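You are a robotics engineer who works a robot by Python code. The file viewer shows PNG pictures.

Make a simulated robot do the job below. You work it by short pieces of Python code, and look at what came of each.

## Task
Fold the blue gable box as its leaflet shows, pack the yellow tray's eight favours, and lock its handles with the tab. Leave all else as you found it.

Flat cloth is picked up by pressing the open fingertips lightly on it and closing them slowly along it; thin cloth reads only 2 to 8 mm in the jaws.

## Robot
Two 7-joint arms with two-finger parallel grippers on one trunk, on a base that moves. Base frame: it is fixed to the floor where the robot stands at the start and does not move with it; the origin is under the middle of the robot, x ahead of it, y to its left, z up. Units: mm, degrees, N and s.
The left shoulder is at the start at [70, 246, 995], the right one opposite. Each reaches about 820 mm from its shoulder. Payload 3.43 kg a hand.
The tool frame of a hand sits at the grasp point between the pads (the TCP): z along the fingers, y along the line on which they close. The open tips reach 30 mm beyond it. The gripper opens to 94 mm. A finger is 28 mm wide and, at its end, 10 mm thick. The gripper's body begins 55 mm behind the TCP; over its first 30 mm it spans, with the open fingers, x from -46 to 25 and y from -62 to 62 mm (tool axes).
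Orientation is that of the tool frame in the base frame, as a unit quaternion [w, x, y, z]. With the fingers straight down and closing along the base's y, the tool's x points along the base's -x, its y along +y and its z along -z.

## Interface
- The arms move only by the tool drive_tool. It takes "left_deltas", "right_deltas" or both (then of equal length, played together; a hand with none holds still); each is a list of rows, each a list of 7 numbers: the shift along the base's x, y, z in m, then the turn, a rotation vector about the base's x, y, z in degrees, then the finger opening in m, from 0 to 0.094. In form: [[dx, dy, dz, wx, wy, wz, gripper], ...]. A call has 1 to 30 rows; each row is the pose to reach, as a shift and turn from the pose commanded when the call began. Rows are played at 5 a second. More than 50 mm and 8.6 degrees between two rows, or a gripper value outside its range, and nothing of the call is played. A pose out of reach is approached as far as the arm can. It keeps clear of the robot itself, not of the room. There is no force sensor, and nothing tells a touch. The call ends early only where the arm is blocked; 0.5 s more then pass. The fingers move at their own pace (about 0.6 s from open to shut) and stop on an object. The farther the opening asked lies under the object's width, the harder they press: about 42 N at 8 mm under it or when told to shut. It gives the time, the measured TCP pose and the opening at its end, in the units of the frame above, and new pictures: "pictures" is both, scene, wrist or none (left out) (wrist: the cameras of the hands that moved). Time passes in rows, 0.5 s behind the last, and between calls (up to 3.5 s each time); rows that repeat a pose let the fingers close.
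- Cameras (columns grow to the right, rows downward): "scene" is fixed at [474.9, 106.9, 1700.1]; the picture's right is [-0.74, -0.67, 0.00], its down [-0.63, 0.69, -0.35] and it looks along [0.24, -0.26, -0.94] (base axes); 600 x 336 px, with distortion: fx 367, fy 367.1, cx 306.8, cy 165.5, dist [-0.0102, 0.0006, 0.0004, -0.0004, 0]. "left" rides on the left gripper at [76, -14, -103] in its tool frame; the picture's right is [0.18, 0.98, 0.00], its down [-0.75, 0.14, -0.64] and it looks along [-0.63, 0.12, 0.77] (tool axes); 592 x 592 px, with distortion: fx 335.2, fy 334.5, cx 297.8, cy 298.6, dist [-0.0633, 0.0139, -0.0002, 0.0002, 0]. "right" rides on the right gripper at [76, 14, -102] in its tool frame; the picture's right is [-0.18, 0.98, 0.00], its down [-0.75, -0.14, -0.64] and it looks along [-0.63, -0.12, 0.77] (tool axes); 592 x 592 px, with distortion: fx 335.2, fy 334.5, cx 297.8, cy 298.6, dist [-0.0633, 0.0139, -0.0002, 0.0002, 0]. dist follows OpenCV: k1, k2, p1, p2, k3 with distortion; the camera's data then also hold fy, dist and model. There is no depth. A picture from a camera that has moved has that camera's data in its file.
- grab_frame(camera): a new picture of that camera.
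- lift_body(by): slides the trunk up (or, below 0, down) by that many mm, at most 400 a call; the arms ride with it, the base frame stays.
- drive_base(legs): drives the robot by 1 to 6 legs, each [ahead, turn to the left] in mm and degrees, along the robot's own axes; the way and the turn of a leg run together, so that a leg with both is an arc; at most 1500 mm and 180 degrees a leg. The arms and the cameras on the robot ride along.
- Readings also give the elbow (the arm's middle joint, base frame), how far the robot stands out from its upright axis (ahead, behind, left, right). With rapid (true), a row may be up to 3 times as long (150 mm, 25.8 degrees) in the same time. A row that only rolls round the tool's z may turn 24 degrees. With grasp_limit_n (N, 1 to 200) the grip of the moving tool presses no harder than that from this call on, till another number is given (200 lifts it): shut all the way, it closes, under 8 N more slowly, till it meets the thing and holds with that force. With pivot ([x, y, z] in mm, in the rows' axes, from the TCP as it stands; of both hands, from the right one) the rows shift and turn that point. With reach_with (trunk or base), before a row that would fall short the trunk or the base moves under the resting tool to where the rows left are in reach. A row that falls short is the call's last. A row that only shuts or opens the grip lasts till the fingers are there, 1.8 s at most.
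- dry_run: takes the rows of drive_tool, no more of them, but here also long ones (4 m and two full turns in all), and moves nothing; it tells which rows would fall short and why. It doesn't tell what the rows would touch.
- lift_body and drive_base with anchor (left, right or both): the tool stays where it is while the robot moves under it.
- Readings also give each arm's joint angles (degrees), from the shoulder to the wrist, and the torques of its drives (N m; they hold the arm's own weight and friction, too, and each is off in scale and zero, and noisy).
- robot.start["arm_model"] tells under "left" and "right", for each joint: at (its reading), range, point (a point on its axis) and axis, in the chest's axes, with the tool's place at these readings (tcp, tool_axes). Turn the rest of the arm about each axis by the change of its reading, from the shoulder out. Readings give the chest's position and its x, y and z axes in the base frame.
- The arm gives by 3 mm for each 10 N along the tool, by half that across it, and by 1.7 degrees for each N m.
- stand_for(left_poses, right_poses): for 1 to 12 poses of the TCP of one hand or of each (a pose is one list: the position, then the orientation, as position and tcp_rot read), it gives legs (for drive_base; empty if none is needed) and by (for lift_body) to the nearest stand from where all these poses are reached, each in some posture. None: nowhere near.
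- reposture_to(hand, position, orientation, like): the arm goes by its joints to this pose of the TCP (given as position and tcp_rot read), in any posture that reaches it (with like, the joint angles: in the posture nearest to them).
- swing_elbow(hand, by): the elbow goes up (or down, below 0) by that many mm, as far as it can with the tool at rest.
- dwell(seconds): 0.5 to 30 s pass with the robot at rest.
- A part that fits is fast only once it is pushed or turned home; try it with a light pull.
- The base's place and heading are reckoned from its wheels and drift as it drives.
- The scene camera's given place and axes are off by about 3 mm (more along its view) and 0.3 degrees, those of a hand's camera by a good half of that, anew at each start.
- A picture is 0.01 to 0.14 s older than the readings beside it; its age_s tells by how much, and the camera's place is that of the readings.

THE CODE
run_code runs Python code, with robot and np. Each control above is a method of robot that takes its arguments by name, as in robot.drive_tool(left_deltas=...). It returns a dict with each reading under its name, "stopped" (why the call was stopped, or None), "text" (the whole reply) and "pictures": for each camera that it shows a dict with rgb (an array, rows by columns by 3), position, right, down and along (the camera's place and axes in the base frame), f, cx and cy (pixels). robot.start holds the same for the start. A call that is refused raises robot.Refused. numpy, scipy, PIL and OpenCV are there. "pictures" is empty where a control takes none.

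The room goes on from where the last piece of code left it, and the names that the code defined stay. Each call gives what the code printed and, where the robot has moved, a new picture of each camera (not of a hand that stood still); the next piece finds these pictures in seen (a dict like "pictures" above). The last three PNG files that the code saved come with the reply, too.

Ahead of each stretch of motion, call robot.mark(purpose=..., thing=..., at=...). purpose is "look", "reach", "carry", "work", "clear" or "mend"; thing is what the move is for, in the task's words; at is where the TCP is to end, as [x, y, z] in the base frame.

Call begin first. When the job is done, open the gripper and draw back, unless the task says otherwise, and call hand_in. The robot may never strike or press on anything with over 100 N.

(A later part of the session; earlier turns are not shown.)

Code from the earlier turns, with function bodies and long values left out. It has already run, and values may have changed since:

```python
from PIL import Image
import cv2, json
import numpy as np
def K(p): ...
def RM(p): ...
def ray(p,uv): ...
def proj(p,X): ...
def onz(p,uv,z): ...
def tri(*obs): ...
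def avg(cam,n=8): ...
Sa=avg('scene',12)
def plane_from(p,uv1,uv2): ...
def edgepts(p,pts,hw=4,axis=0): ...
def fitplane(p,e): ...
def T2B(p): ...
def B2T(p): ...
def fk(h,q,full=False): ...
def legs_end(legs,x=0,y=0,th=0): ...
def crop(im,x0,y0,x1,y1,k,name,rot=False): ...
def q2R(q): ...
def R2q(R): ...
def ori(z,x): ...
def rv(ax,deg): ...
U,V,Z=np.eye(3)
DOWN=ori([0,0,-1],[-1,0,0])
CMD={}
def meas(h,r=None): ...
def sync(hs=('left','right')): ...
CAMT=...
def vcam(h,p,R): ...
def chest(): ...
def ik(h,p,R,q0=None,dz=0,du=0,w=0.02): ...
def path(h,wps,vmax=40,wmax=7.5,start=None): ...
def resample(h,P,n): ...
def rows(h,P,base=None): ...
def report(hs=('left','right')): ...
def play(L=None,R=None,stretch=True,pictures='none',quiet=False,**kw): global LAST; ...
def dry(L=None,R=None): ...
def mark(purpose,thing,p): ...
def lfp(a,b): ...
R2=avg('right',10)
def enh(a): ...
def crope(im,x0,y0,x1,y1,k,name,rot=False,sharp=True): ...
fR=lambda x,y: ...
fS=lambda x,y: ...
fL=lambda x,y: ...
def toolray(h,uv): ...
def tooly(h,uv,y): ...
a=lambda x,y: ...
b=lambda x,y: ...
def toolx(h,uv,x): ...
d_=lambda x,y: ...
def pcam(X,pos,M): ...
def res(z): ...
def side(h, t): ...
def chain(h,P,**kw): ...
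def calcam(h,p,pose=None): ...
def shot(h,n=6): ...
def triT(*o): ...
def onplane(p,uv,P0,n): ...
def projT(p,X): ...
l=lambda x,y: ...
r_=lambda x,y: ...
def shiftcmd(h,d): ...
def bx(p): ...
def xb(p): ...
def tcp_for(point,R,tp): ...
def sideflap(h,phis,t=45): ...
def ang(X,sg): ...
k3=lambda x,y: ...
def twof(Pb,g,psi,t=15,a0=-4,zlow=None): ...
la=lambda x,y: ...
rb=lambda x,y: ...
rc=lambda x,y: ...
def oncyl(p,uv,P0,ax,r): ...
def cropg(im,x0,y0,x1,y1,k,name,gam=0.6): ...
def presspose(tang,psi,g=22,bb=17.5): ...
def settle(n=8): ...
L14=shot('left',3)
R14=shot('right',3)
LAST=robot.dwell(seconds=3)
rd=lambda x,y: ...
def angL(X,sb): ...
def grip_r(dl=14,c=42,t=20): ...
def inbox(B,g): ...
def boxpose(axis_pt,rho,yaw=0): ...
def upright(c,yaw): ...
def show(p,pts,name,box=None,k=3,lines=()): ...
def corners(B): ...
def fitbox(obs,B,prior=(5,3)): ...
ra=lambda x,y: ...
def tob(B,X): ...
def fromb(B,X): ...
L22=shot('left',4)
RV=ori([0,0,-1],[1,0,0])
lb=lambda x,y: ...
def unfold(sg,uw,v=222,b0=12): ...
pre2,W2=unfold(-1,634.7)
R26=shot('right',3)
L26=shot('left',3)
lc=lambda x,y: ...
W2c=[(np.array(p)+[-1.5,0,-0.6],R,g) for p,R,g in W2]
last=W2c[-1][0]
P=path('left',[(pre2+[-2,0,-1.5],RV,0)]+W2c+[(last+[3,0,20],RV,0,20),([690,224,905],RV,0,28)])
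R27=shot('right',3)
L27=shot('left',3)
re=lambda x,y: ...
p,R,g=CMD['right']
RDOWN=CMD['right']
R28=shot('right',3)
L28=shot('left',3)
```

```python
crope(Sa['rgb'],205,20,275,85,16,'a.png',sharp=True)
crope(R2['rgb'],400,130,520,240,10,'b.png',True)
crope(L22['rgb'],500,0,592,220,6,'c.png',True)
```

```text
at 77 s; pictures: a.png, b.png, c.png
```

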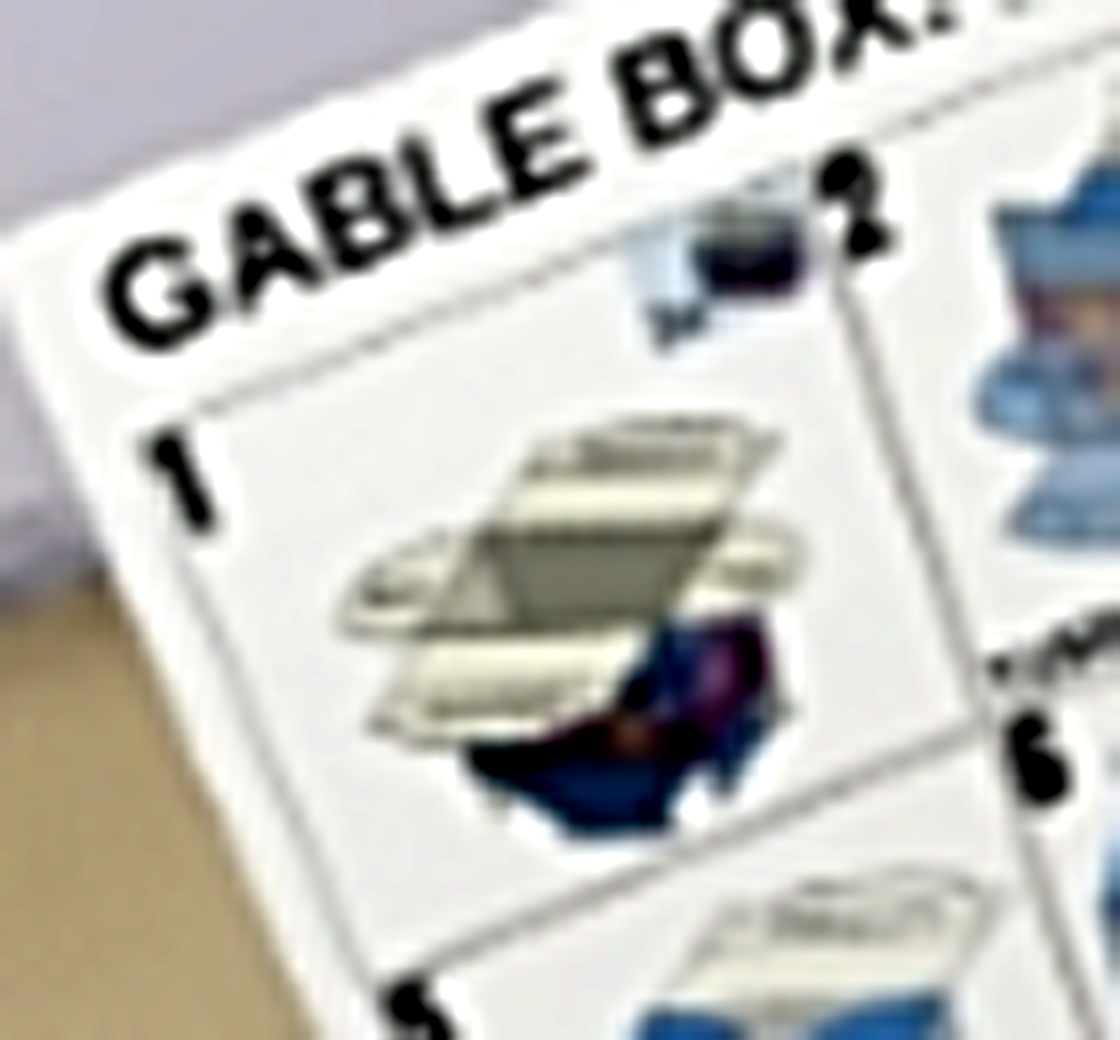

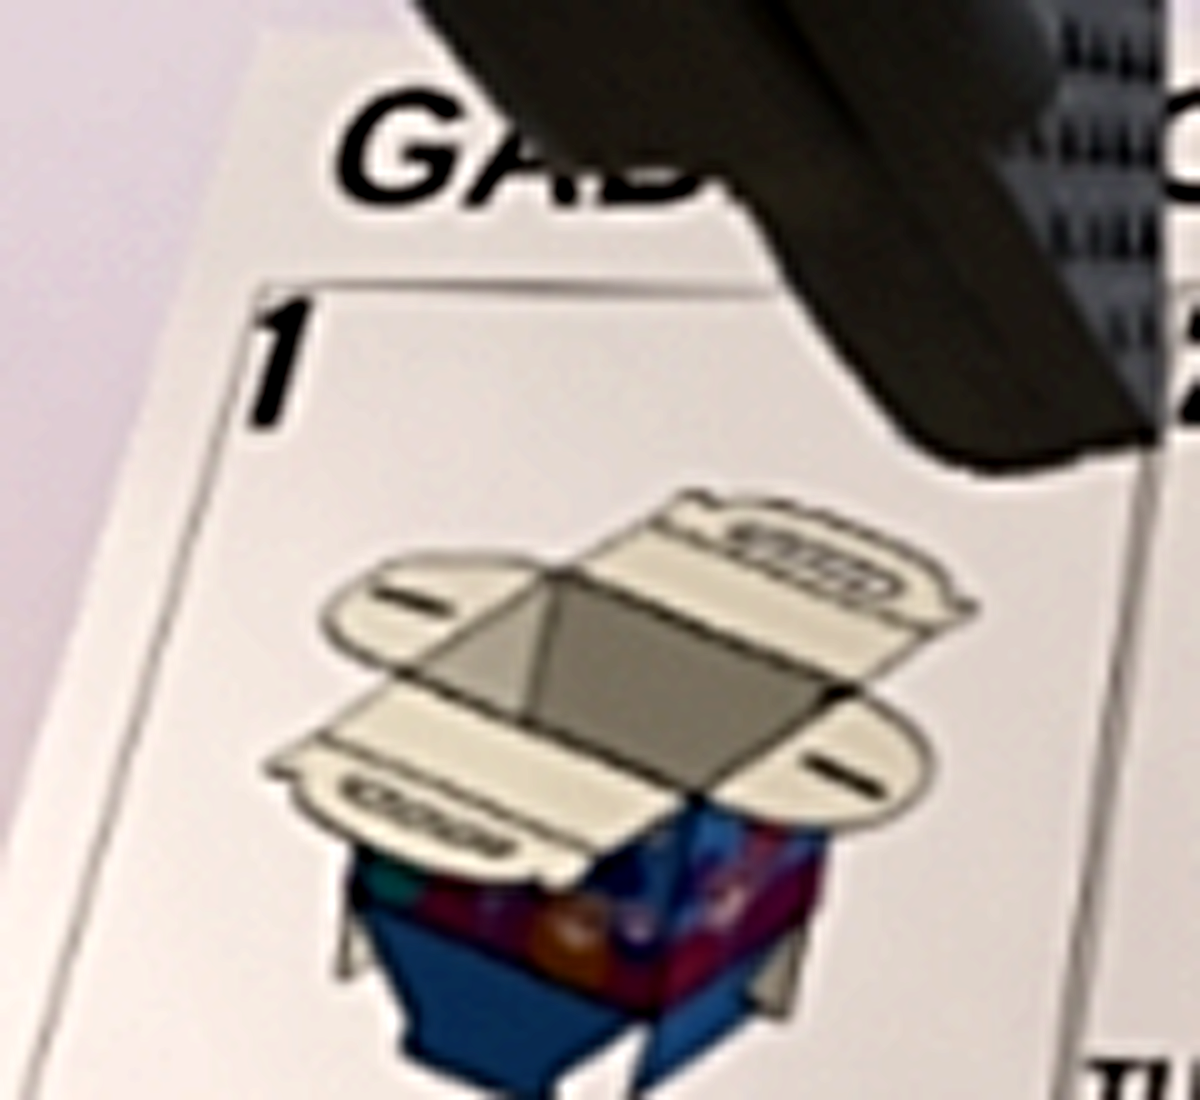

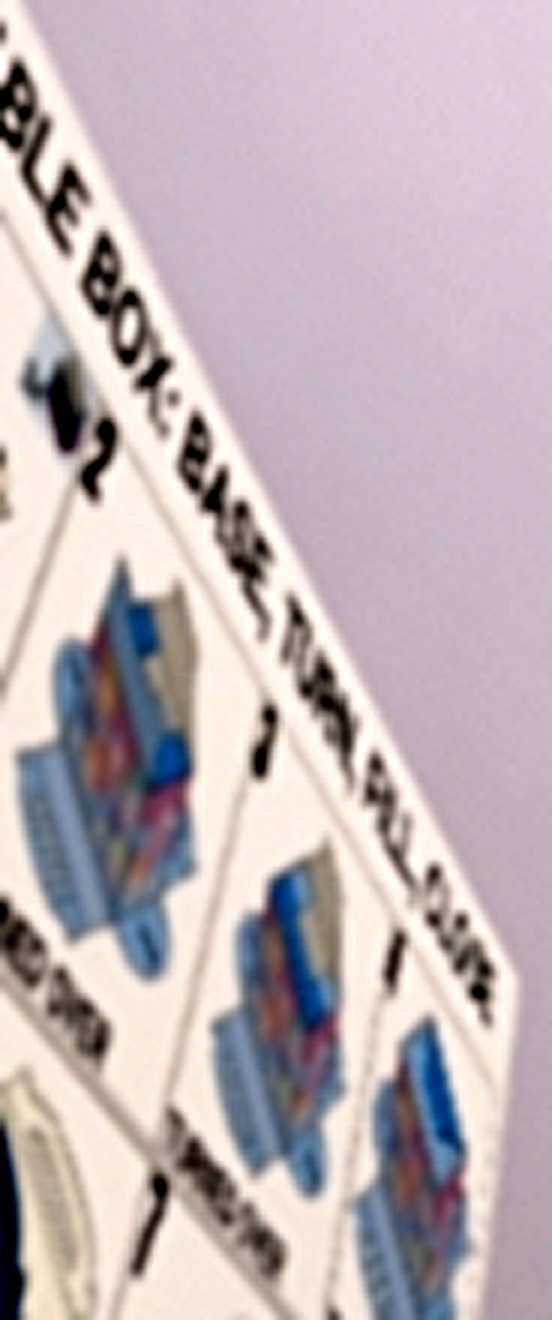

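```python
mark('work','tongue flap of the base',[697,233,828])
PR=path('right',[(RDOWN[0]+[0,0,4],None,None,5.5),(RDOWN[0],None,None,2)])
PL=path('left',[([696,233,865],RV,0,10),([696,233,838],RV,0,13.5),([696,233,832],RV,0,3),([696,233,827.5],RV,0,2.3)])
PL+=[PL[-1]]*2
play(L=PL,R=PR,stretch=False)
print(LAST['left_joint torques'])
L29=shot('left',3)
cropg(L29['rgb'],100,0,500,340,3,'b.png')
```

```text
t 79.7 chest z 1183.7
left at [698.4 232.8 831.6] err [ 2.4 -0.2  4.1] rot err [ 0.  -0.2  0.1] w 0.0 q [101.1, -0.2, 48.9, 83.3, -54.2, -60.5, -90.9]
right at [623.7 229.  843.4] err [0.9 1.  1.5] rot err [-0.3  0.2  0. ] w 77.4 q [30.2, 29.4, 87.5, 117.0, -75.9, 108.8, 57.9]
[13.18, -0.08, 4.53, -0.21, -0.02, 0.0, 0.14]
at 80 s; pictures: scene, right, left, b.png
```

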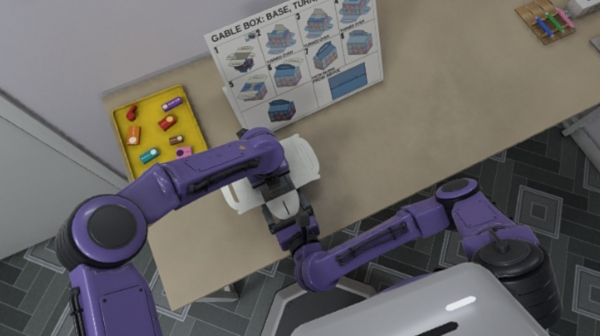

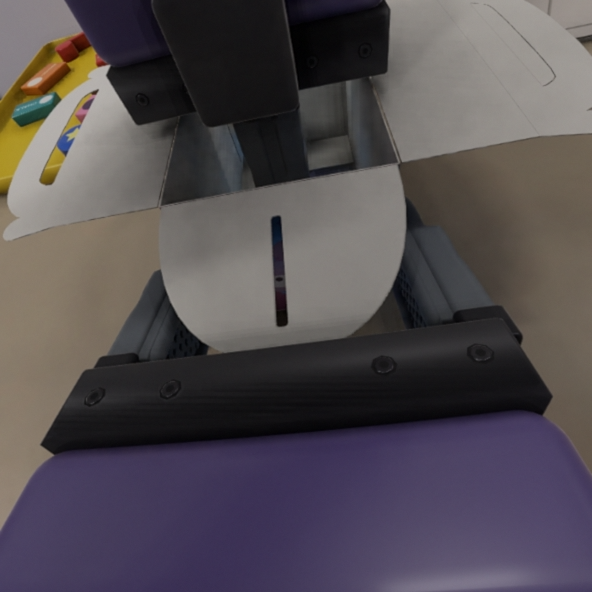

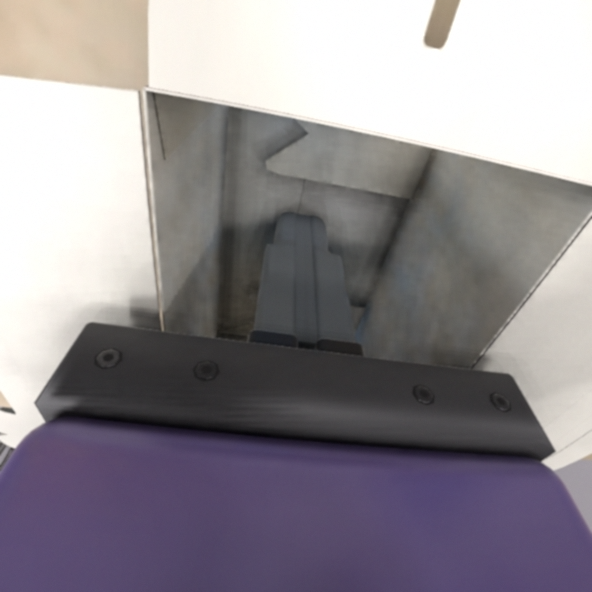

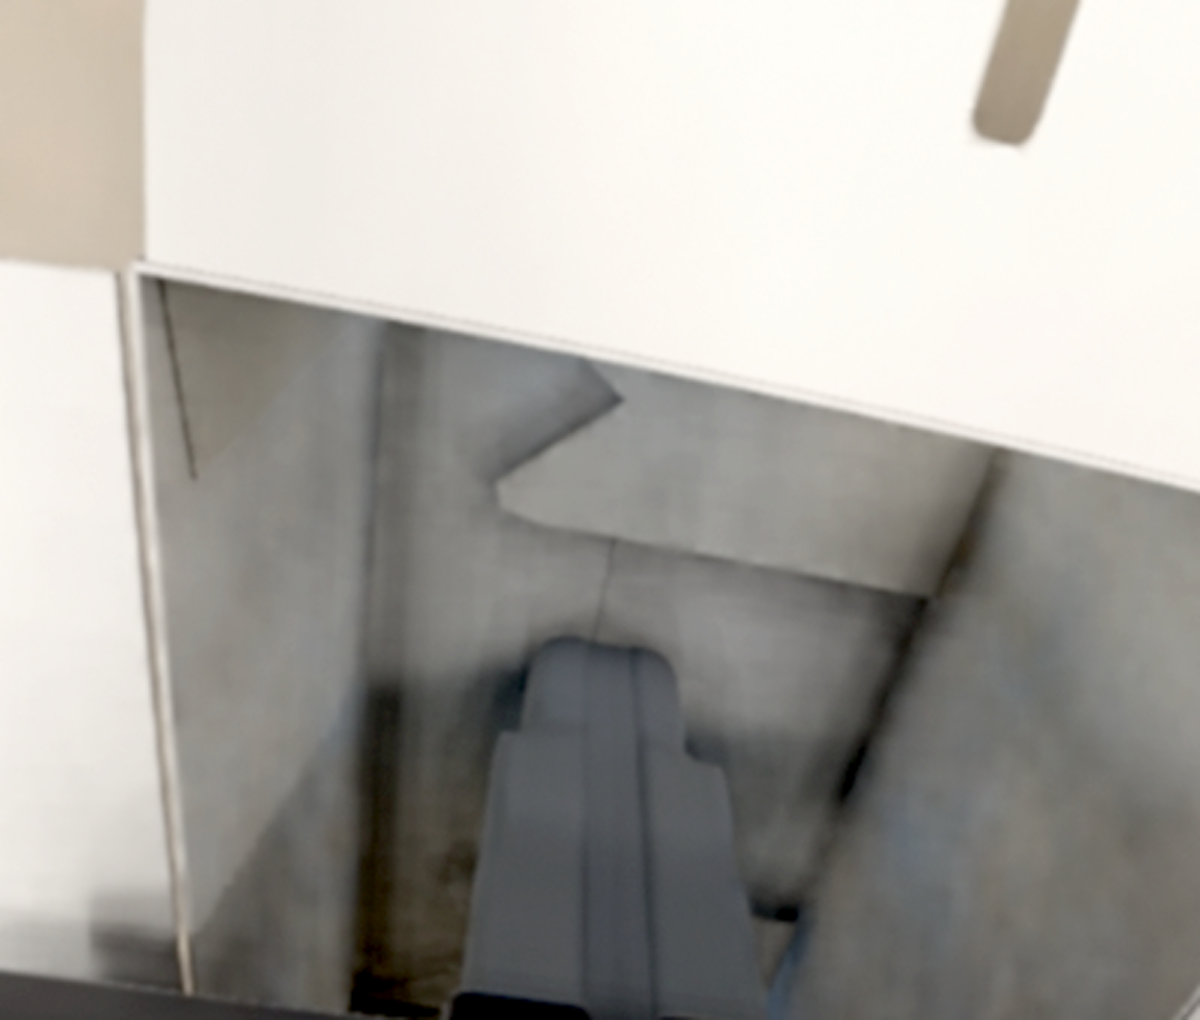

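```python
PL=path('left',[([696,231,850],RV,0,12),([690,224,905],RV,0,28)])
PR=[CMD['right']]*2+path('right',[(RDOWN[0]+[0,0,12],None,None,6)])
mark('work','base of the box',PR[-1][0])
play(L=PL,R=PR,stretch=False)
settle(10)
R30=shot('right',3);L30=shot('left',3)
cropg(R30['rgb'],150,0,420,230,4.5,'a.png');cropg(L30['rgb'],130,0,480,340,3.5,'b.png')
```

```text
t 81.0 chest z 1184.0
left at [690.6 224.6 905.3] err [0.6 0.6 0.3] rot err [ 0.  -0.2  0.1] w 0.0 q [109.9, 2.4, 53.7, 89.2, -47.5, -67.2, -88.2]
right at [621.5 228.6 854.5] err [-1.3  0.7  0.6] rot err [-0.2  0.1  0.1] w 77.4 q [30.5, 29.7, 88.0, 119.1, -75.8, 110.2, 55.8]
at 81 s; pictures: scene, right, left, a.png, b.png
```

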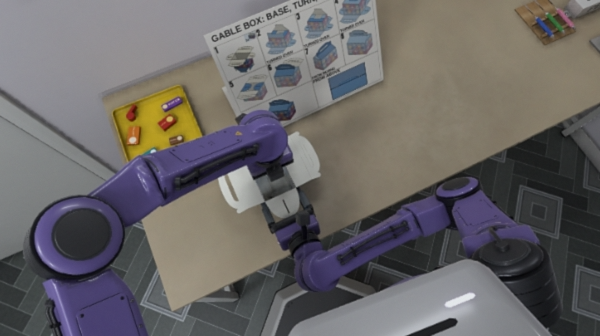

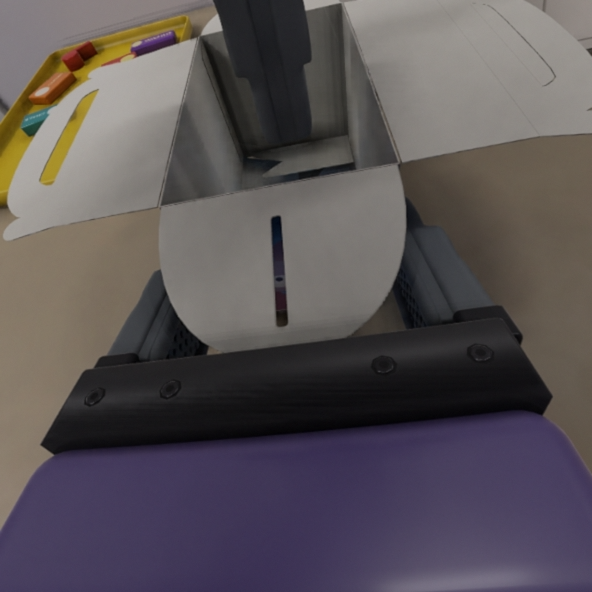

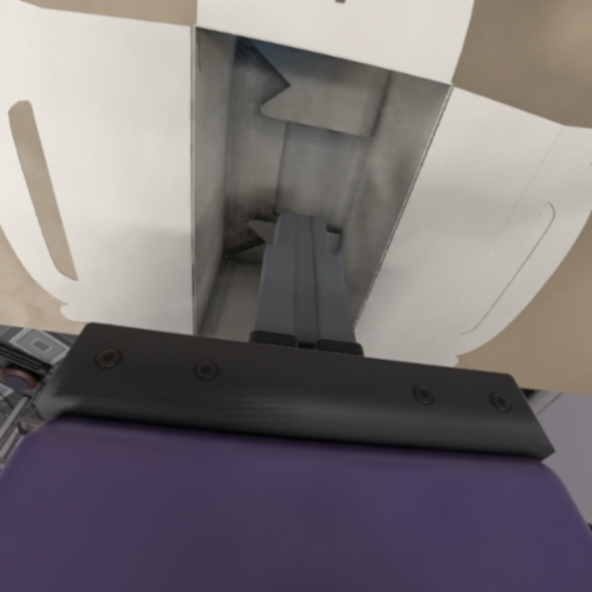

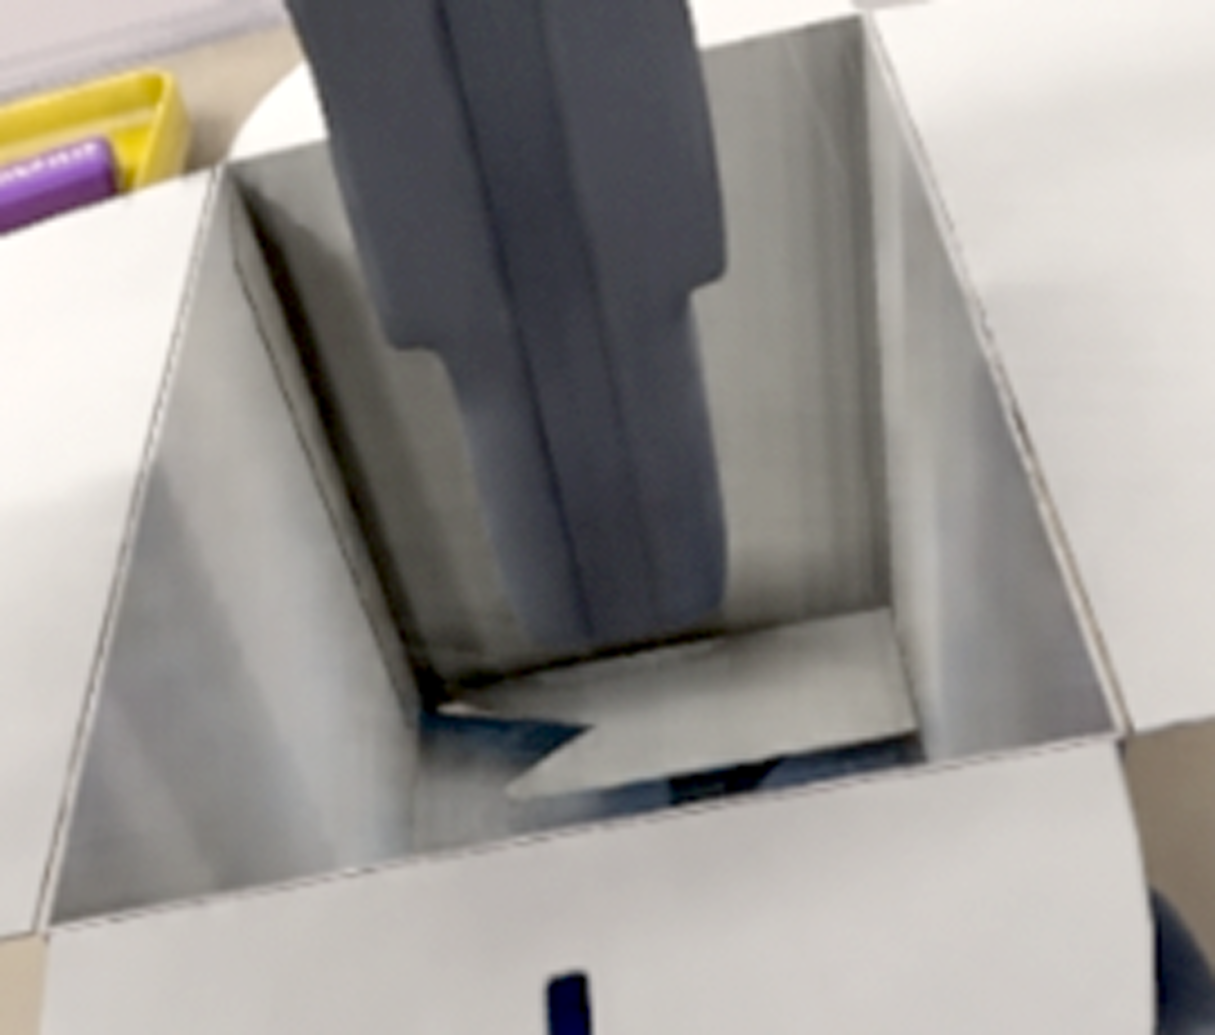

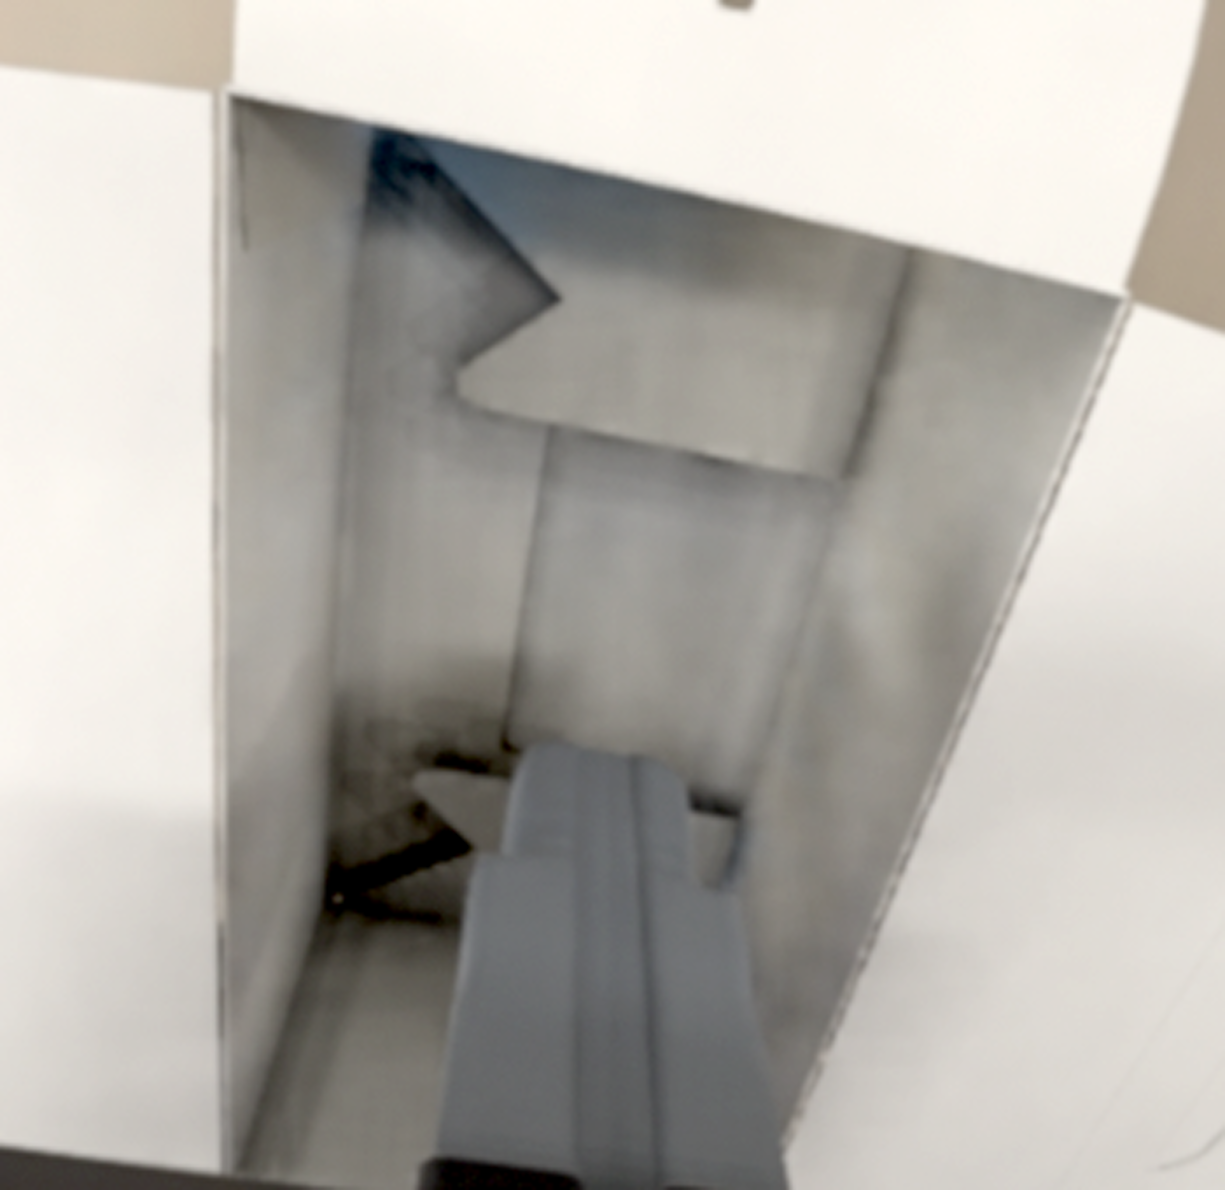

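```python
def rectify(im,quad,name,k=6):
    # quad: front-left, front-right, back-right, back-left of the base as drawn (front = notched flap's hinge)
    W_,H_=int(127.6*k),int(77.2*k);m=int(12*k)
    dst=np.float32([[m,m+H_],[m+W_,m+H_],[m+W_,m],[m,m]])
    M=cv2.getPerspectiveTransform(np.float32(quad),dst)
    out=cv2.warpPerspective(enh(im),M,(W_+2*m,H_+2*m),flags=cv2.INTER_CUBIC)
    for bb in (6.7,9.5,0): 
        y=int(m+(38.6+bb)*k);cv2.line(out,(0,y),(m-10,y),(255,0,0),1);cv2.line(out,(m+W_//2-15,y),(m+W_//2+15,y),(255,0,0),1)
    return out
q3=lambda x,y:(300-x/18-.5,210-y/18-.5);q4=lambda x,y:(210-x/18-.5,213-y/18-.5)
A=rectify(R2['rgb'],[q3(232,410),q3(872,622),q3(1100,408),q3(485,208)],'')
B=rectify(R2['rgb'],[q4(185,295),q4(930,535),q4(1150,298),q4(432,75)],'')
Image.fromarray(np.vstack([A,B])).save('a.png')
X,e=triT((L14,la(672,695)),(R14,rc(477,682)));print('tongue in the deep press',angL(X,-1),e)
X,e=triT((L14,la(652,650)),(R14,rc(500,658)));print('notched flap then',angL(X,1),e)
```

```text
tongue in the deep press (array([-3.7, 30.6, -8.1]), 104.4) [0.7, 0.7]
notched flap then (array([-0.3, 33.6, -0.8]), 94.1) [0.6, 0.6]
at 81 s; pictures: a.png
```

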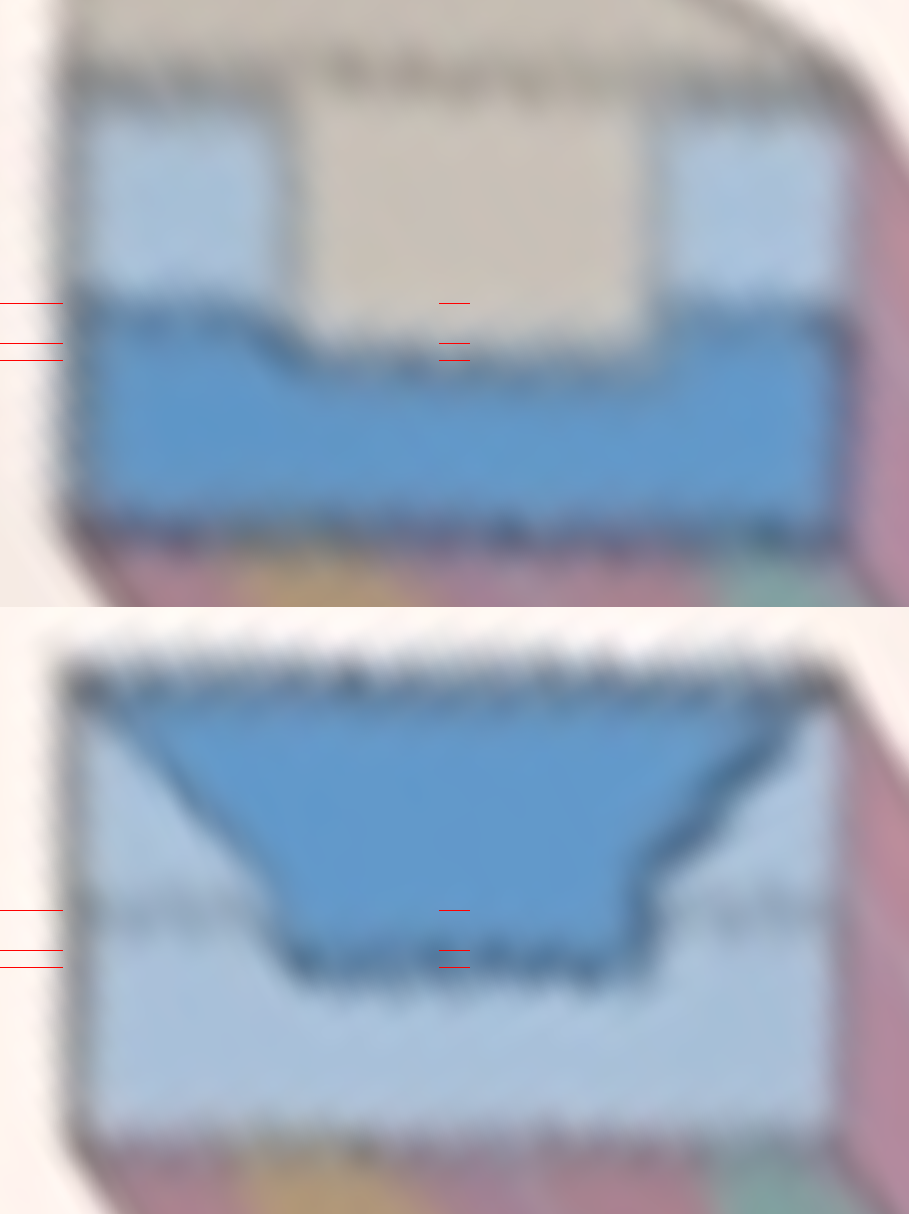

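```python
R2c=calcam('right',R2,(np.array([723.8,20.2,1105.2]),rv(V,-55)*DOWN*rv(Z,-10)))
g2=lambda x,y:(592-x/2.7-.5,300-y/2.7-.5);gs=lambda x,y:(195+x/6-.5,y/6-.5)
LP={}
for n,a_,b_ in (('3478',(1037,461),(865,208)),('78b',(1085,752),(903,388)),('2367',(762,470),(657,293)),('67b',(768,775),(703,482)),('1256',(478,473),(433,390)),('TL',(265,172),(52,208))):
    LP[n],e=triT((R2c,g2(*a_)),(Sa,gs(*b_)));print(n,LP[n],e)
Pn=np.array(list(LP.values()));nL=np.linalg.svd(Pn-Pn.mean(0))[2][-1];nL*=-np.sign(nL[0]);print(nL.round(3).tolist())
C4=onplane(R2c,q4(680,300),Pn.mean(0),nL);C3=onplane(R2c,q3(680,400),Pn.mean(0),nL);print(C4,C3)
tgt=C4+[0,25,-12]
for dist in (165,):
  for el in (25,32):
    for yaw in (0,-15):
      vd=rv(Z,yaw).apply([np.cos(np.radians(el)),0,-np.sin(np.radians(el))])
      R=rv(Z,yaw)*rv(V,el-18)*ori([1,0,0],[0,0,1]);cp=tgt-vd*dist;pos=cp-R.apply(CAMT['right'][0])
      c=vcam('right',pos,R);tips=[pos+R.apply([x,y,30]) for x in (-14,14) for y in (-57,57)]
      print(el,yaw,pos,projT(c,[C4,C3]).round().tolist(),'tip clearance',min((t-Pn.mean(0))@nL for t in tips).round())
```

```text
3478 [925.5 -67.4 964.6] [0.4, 0.4]
78b [884.3 -71.  891.2] [0.1, 0.1]
2367 [924.6  29.4 963.7] [1.0, 1.0]
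67b [881.4  27.7 888. ] [0.4, 0.4]
1256 [921.6 129.4 963.3] [0.7, 0.7]
TL [ 980.5  241.4 1062.9] [2.1, 2.1]
[-0.866, -0.008, 0.5]
[ 959.  -116.7 1021. ] [ 954.2  -18.9 1014.4]
25 0 [900.9 -76.6 991.7] [[374.0, 126.0], [164.0, 186.0]] tip clearance 2.0
25 -15 [906.8 -62.  991.7] [[369.0, 121.0], [161.0, 206.0]] tip clearance -15.0
32 0 [899.3 -76.6 998.9] [[375.0, 128.0], [165.0, 188.0]] tip clearance 7.0
32 -15 [905.2 -61.6 998.9] [[370.0, 121.0], [164.0, 212.0]] tip clearance -10.0
at 81 s; pictures: none, as the robot has not moved
```

```python
tgt=C4+[0,20,-8];el=28;dist=172
vd=np.array([np.cos(np.radians(el)),0,-np.sin(np.radians(el))])
RLK=rv(V,el-7)*ori([1,0,0],[0,0,1])*rv(Z,-6);cp=tgt-vd*dist;PLK=cp-RLK.apply(CAMT['right'][0])
c=vcam('right',PLK,RLK);tips=[PLK+RLK.apply([x,y,30]) for x in (-14,14) for y in (-57,57)]+[PLK+RLK.apply([-46,y,-55]) for y in (-62,62)]
print(PLK,projT(c,[C4,C3,C4+[-45,0,-78]]).round().tolist(),[round((t-Pn.mean(0))@nL) for t in tips])
Rr=RDOWN[1]
WR=[(RDOWN[0],Rr,94),(RDOWN[0]+[-45,0,8],Rr,94),(RDOWN[0]+[-50,-60,70],Rr,94),([680,0,960],RLK,94),(PLK,RLK,94)]
P=path('right',WR);print(chain('right',P));dry(R=P)
for nm,xd in (('cam +v',[0,1,0]),('cam -v',[0,-1,0])):
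    Rq=ori([0,0,-1],xd);P=path('left',[([698,222,925],Rq,70),([698,222,832],Rq,70)]);print(nm,chain('left',P))
```

```text
[874.4 -89.5 986.1] [[350.0, 63.0], [130.0, 107.0], [351.0, 259.0]] [22, 25, 27, 30, 101, 104]
(array([ 74.5,  71. ,  86.9, 105.1,  -5.6,  39.6,  71. ]), 0.003251436317229292)
right 18 right hand would fall short: row 8, 9, 10, 11, 12 (row 8: joint 4 at its end (1 is at the shoulder); short by 6.0 mm and 0.0 degrees; another posture of the arm reaches the last pose; with reach_with the robot looks for a place from which the rows are in reach)
cam +v (array([111.6, -14.5,  33.5,  81.3, -30.2, -46.9, -16.7]), 0.0007207059539814919)
cam -v (array([  85.7,    7.1,   68.2,   81.4,  -68.4,  -79.6, -172. ]), 0.007521956776592303)
at 81 s; pictures: scene
```

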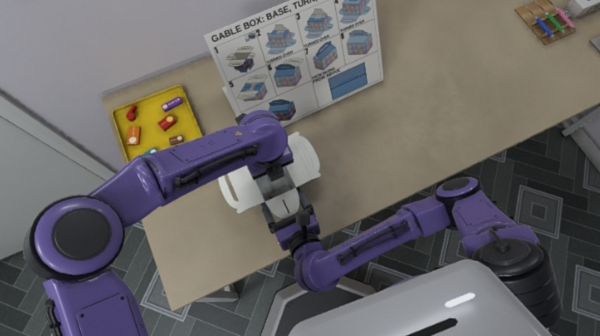

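```python
Rq=ori([0,0,-1],[0,1,0])
PL=path('left',[([697,223,920],RV*rv(Z,-15) if False else rv(Z,15)*RV,10),([697,222,922],Rq,68)],wmax=8.4)
PL+=path('left',[([697,222,845],Rq,68,26),([697,222,834],Rq,68,6),([697,222,829.8],Rq,68,2.2)],start=PL[-1]);PL+=[PL[-1]]
PR=path('right',[(RDOWN[0]+[0,0,4],None,None,4),(RDOWN[0],None,None,2)])
mark('work','side flaps of the base',PL[-1][0])
play(L=PL,R=PR,stretch=False)
print(LAST['left_joint torques'])
L31=shot('left',3);R31=shot('right',3)
```

```text
t 85.0 chest z 1184.8
left at [699.3 221.7 832.6] err [ 2.3 -0.3  2.8] rot err [ 0.1 -0.1  0.1] w 68.3 q [111.4, -14.6, 33.4, 81.0, -30.1, -47.0, -16.8]
right at [622.7 228.2 842.6] err [-0.2  0.3  0.7] rot err [-0.2 -0.1 -0.1] w 77.4 q [30.4, 29.4, 87.0, 116.7, -75.7, 108.8, 58.5]
[13.19, 2.68, 3.24, -2.89, -0.18, -0.06, 0.01]
at 85 s; pictures: scene, right, left
```

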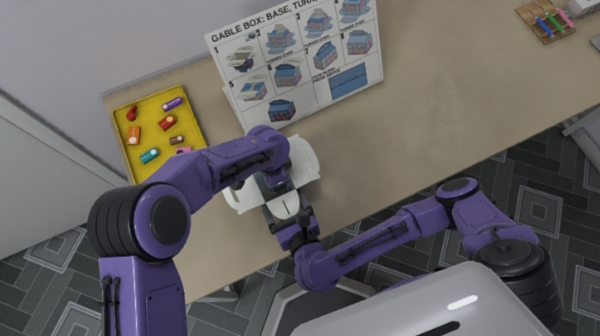

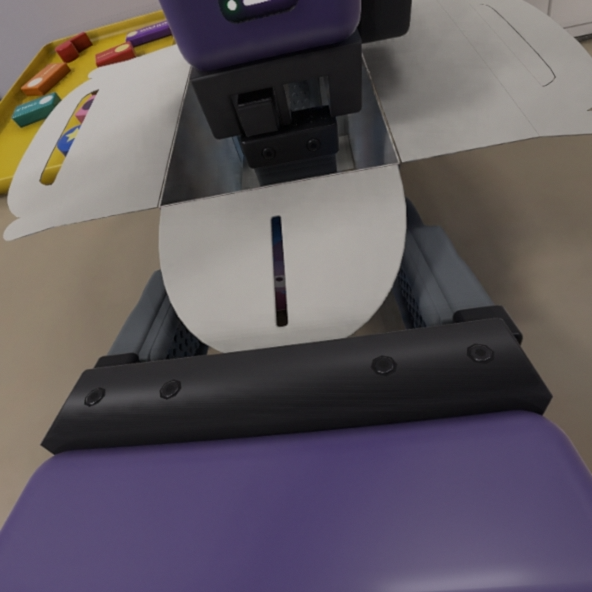

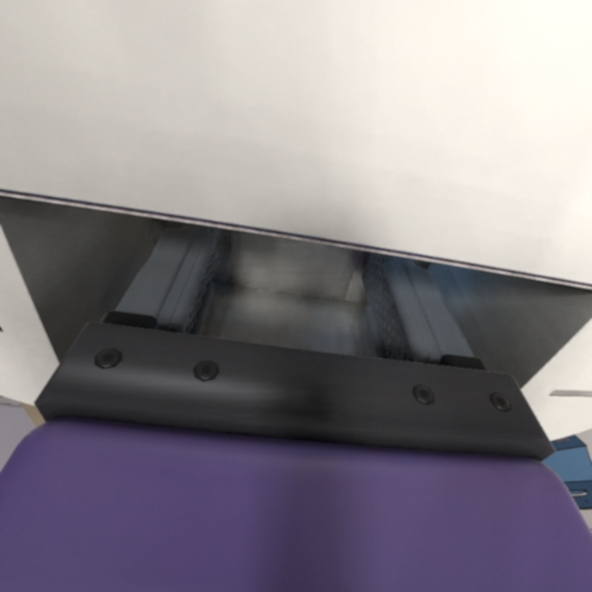

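```python
PL=path('left',[([697,222,850],Rq,68,12),([697,215,935],Rq,80,30)])
PR=[CMD['right']]*2+path('right',[(RDOWN[0]+[0,0,12],None,None,6)])
mark('work','base of the box',PR[-1][0])
play(L=PL,R=PR,stretch=False)
settle(10)
R32=shot('right',3);L32=shot('left',3)
cropg(R32['rgb'],150,0,420,230,4.5,'a.png');cropg(L32['rgb'],100,50,500,350,3.5,'b.png')
```

```text
t 86.6 chest z 1185.3
left at [696.6 215.3 936.2] err [-0.4  0.3  1.2] rot err [ 0.  -0.2 -0.1] w 80.4 q [124.5, -9.1, 41.2, 87.3, -23.7, -57.5, -14.4]
right at [622.9 228.7 855. ] err [0.  0.8 1.1] rot err [-0.2  0.2 -0.2] w 77.4 q [30.9, 29.6, 87.7, 118.8, -75.7, 110.3, 56.1]
at 87 s; pictures: scene, right, left, a.png, b.png
```

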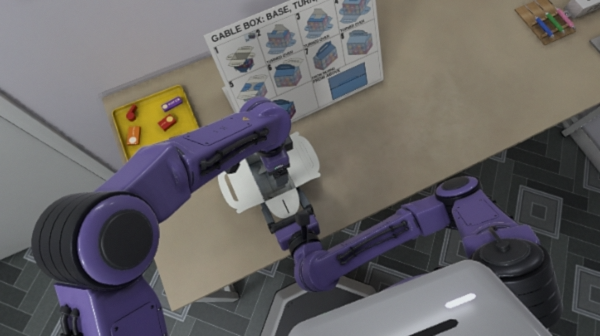

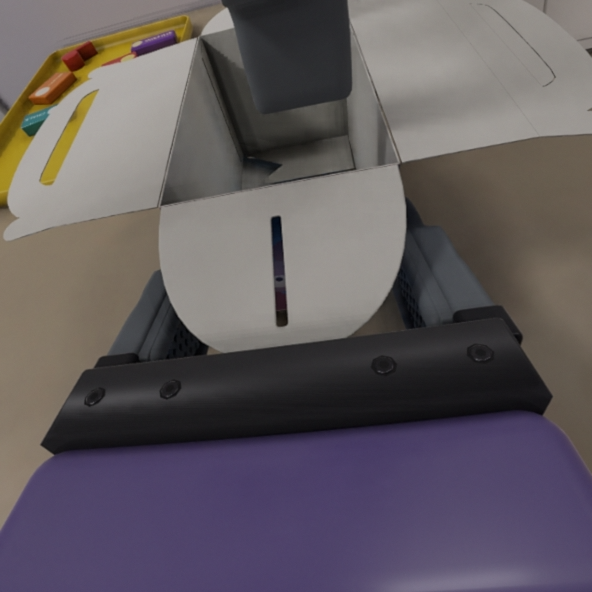

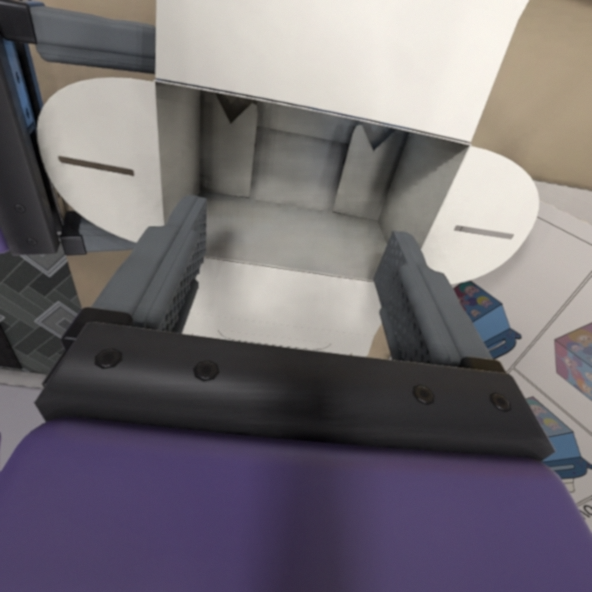

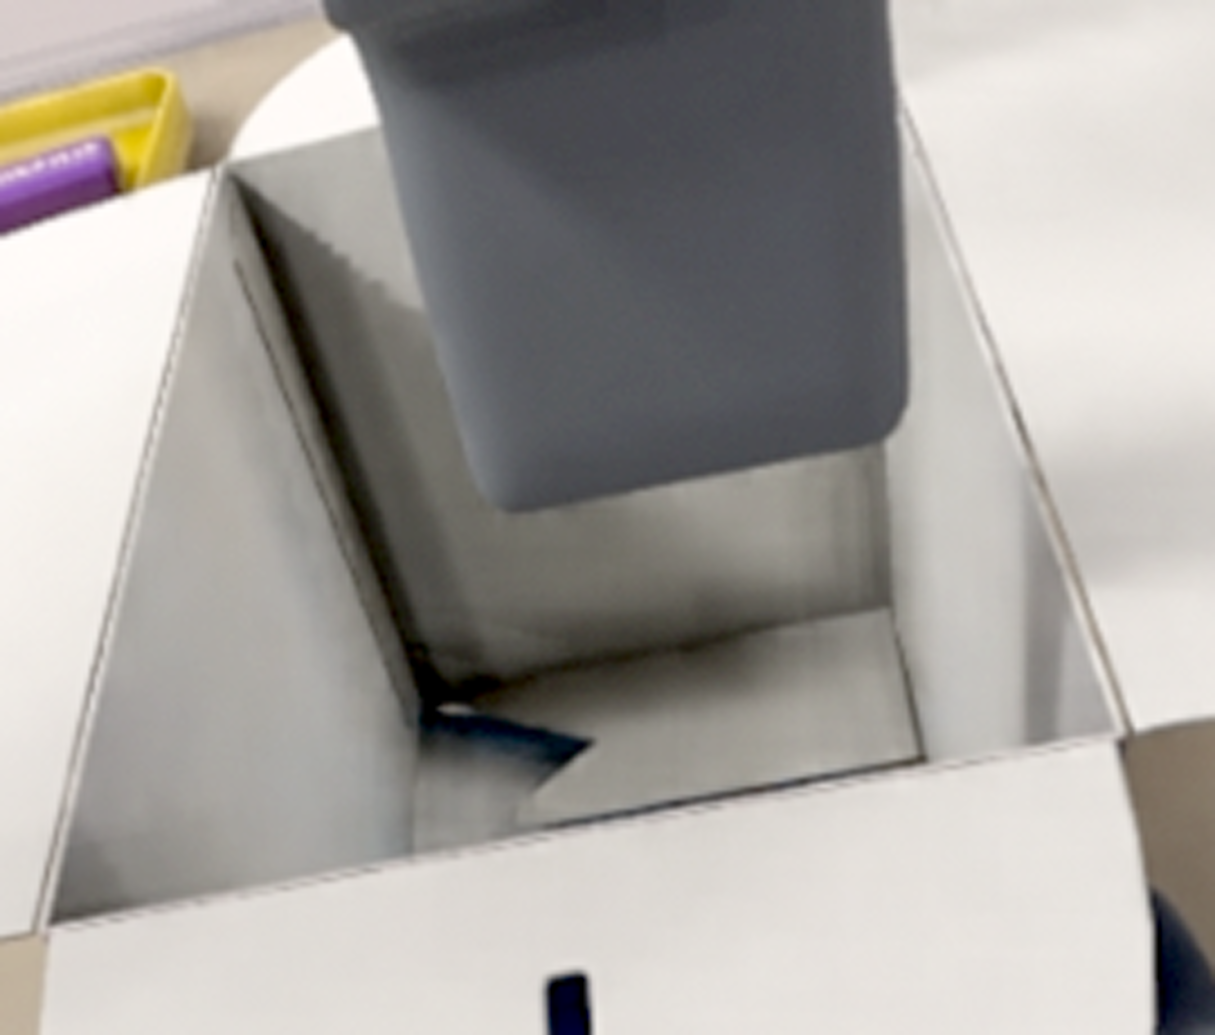

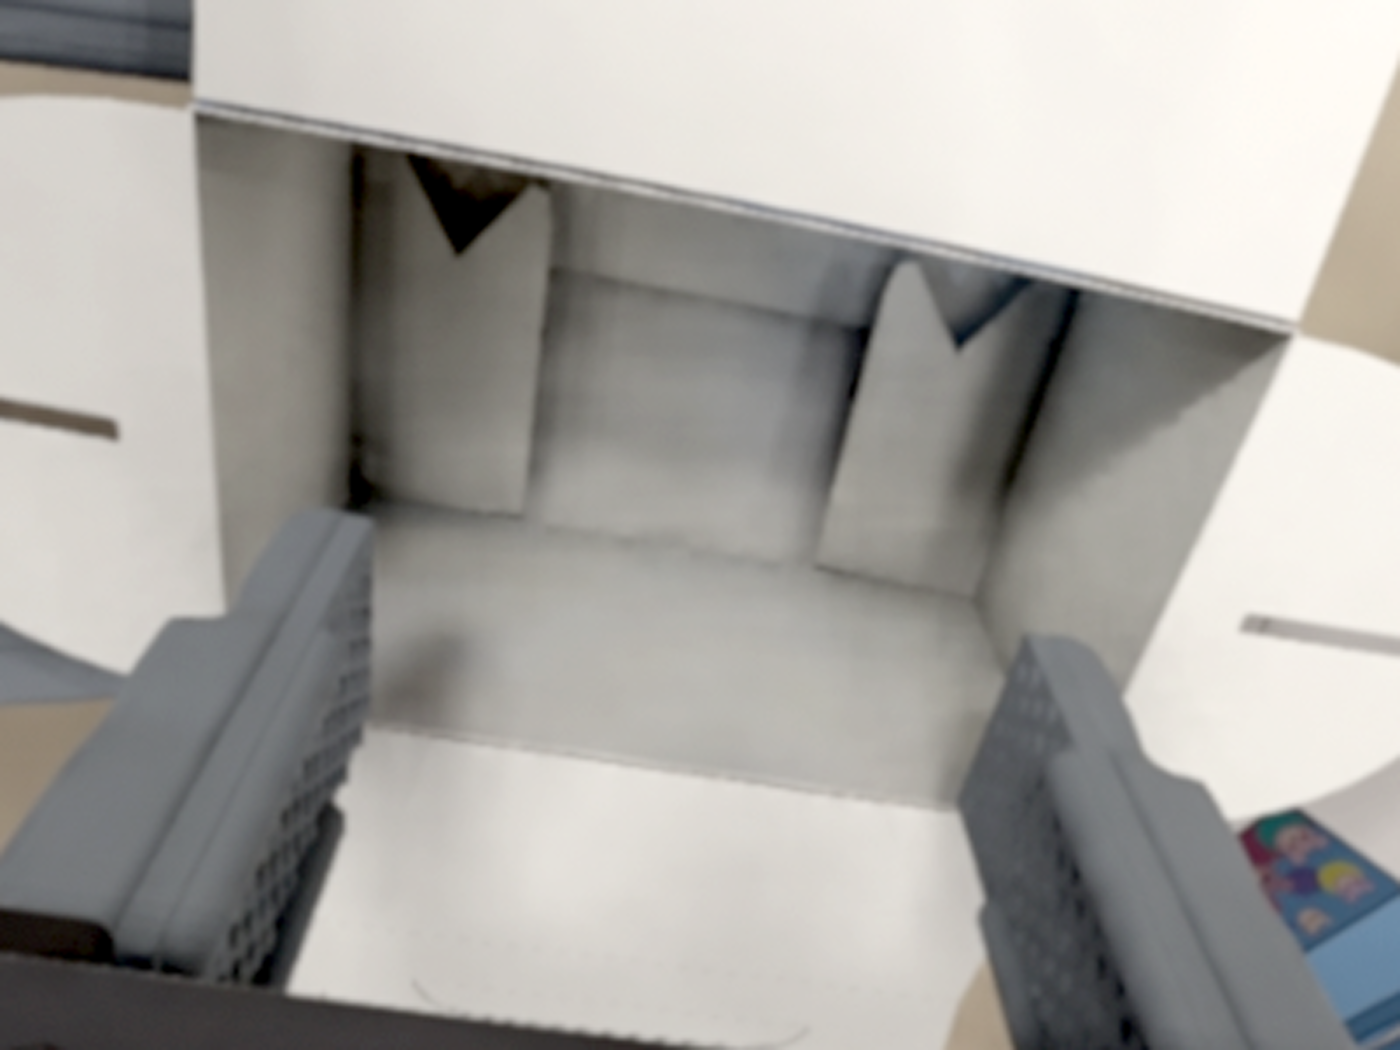

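```python
WR=[(RDOWN[0]+[0,0,4],Rr,74,4),(RDOWN[0],Rr,74,2),(RDOWN[0],Rr,94),(RDOWN[0]+[-16,0,2],Rr,94),(RDOWN[0]+[-42,0,6],Rr,94),([590,110,862],rv(Z,8)*Rr,94),([670,-20,890],RLK,94),([790,-80,960],RLK,94),(PLK,RLK,94,25)]
P=path('right',WR);print(len(P),chain('right',P));dry(R=P)
```

```text
22 (array([ 65.6,  70.7,  97. , 105.1,  -4.7,  40.1,  66.7]), 0.0025718076380159658)
right 22 every row is in reach
at 87 s; pictures: scene
```

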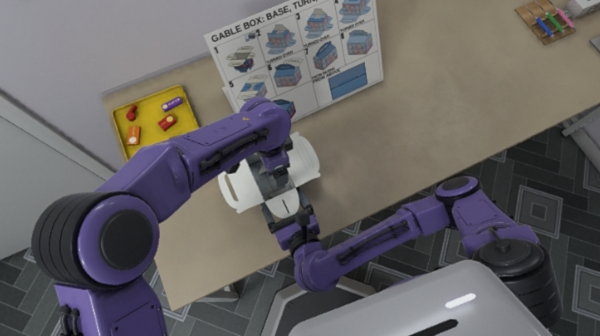

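```python
WR=[(RDOWN[0]+[0,0,4],Rr,74,4),(RDOWN[0],Rr,74,2),(RDOWN[0],Rr,94),(RDOWN[0]+[-16,0,2],Rr,94),(RDOWN[0]+[-42,0,5],Rr,94),([585,120,848],Rr,94),([610,20,858],Rr,94),([690,-45,895],RLK,94),([790,-80,955],RLK,94),(PLK,RLK,94,25)]
P=path('right',WR)
mark('clear','blue gable box',P[6][0])
play(R=P[:7],grasp_limit_n=200,quiet=True)
mark('look','leaflet',PLK)
play(R=P[7:])
R33=shot('right',12);L33=shot('left',3)
crope(R33['rgb'],220,0,500,170,6,'a.png');crope(R33['rgb'],20,20,280,200,6,'b.png');crope(R33['rgb'],200,150,440,330,7,'c.png')
```

```text
t 92.8 chest z 1184.1
right at [875.1 -88.8 986.3] err [0.6 0.7 0.2] rot err [-0.2  0.1 -0. ] w 94.0 q [66.6, 70.6, 96.1, 104.9, -4.2, 40.1, 66.5]
at 93 s; pictures: scene, right, a.png, b.png, c.png
```

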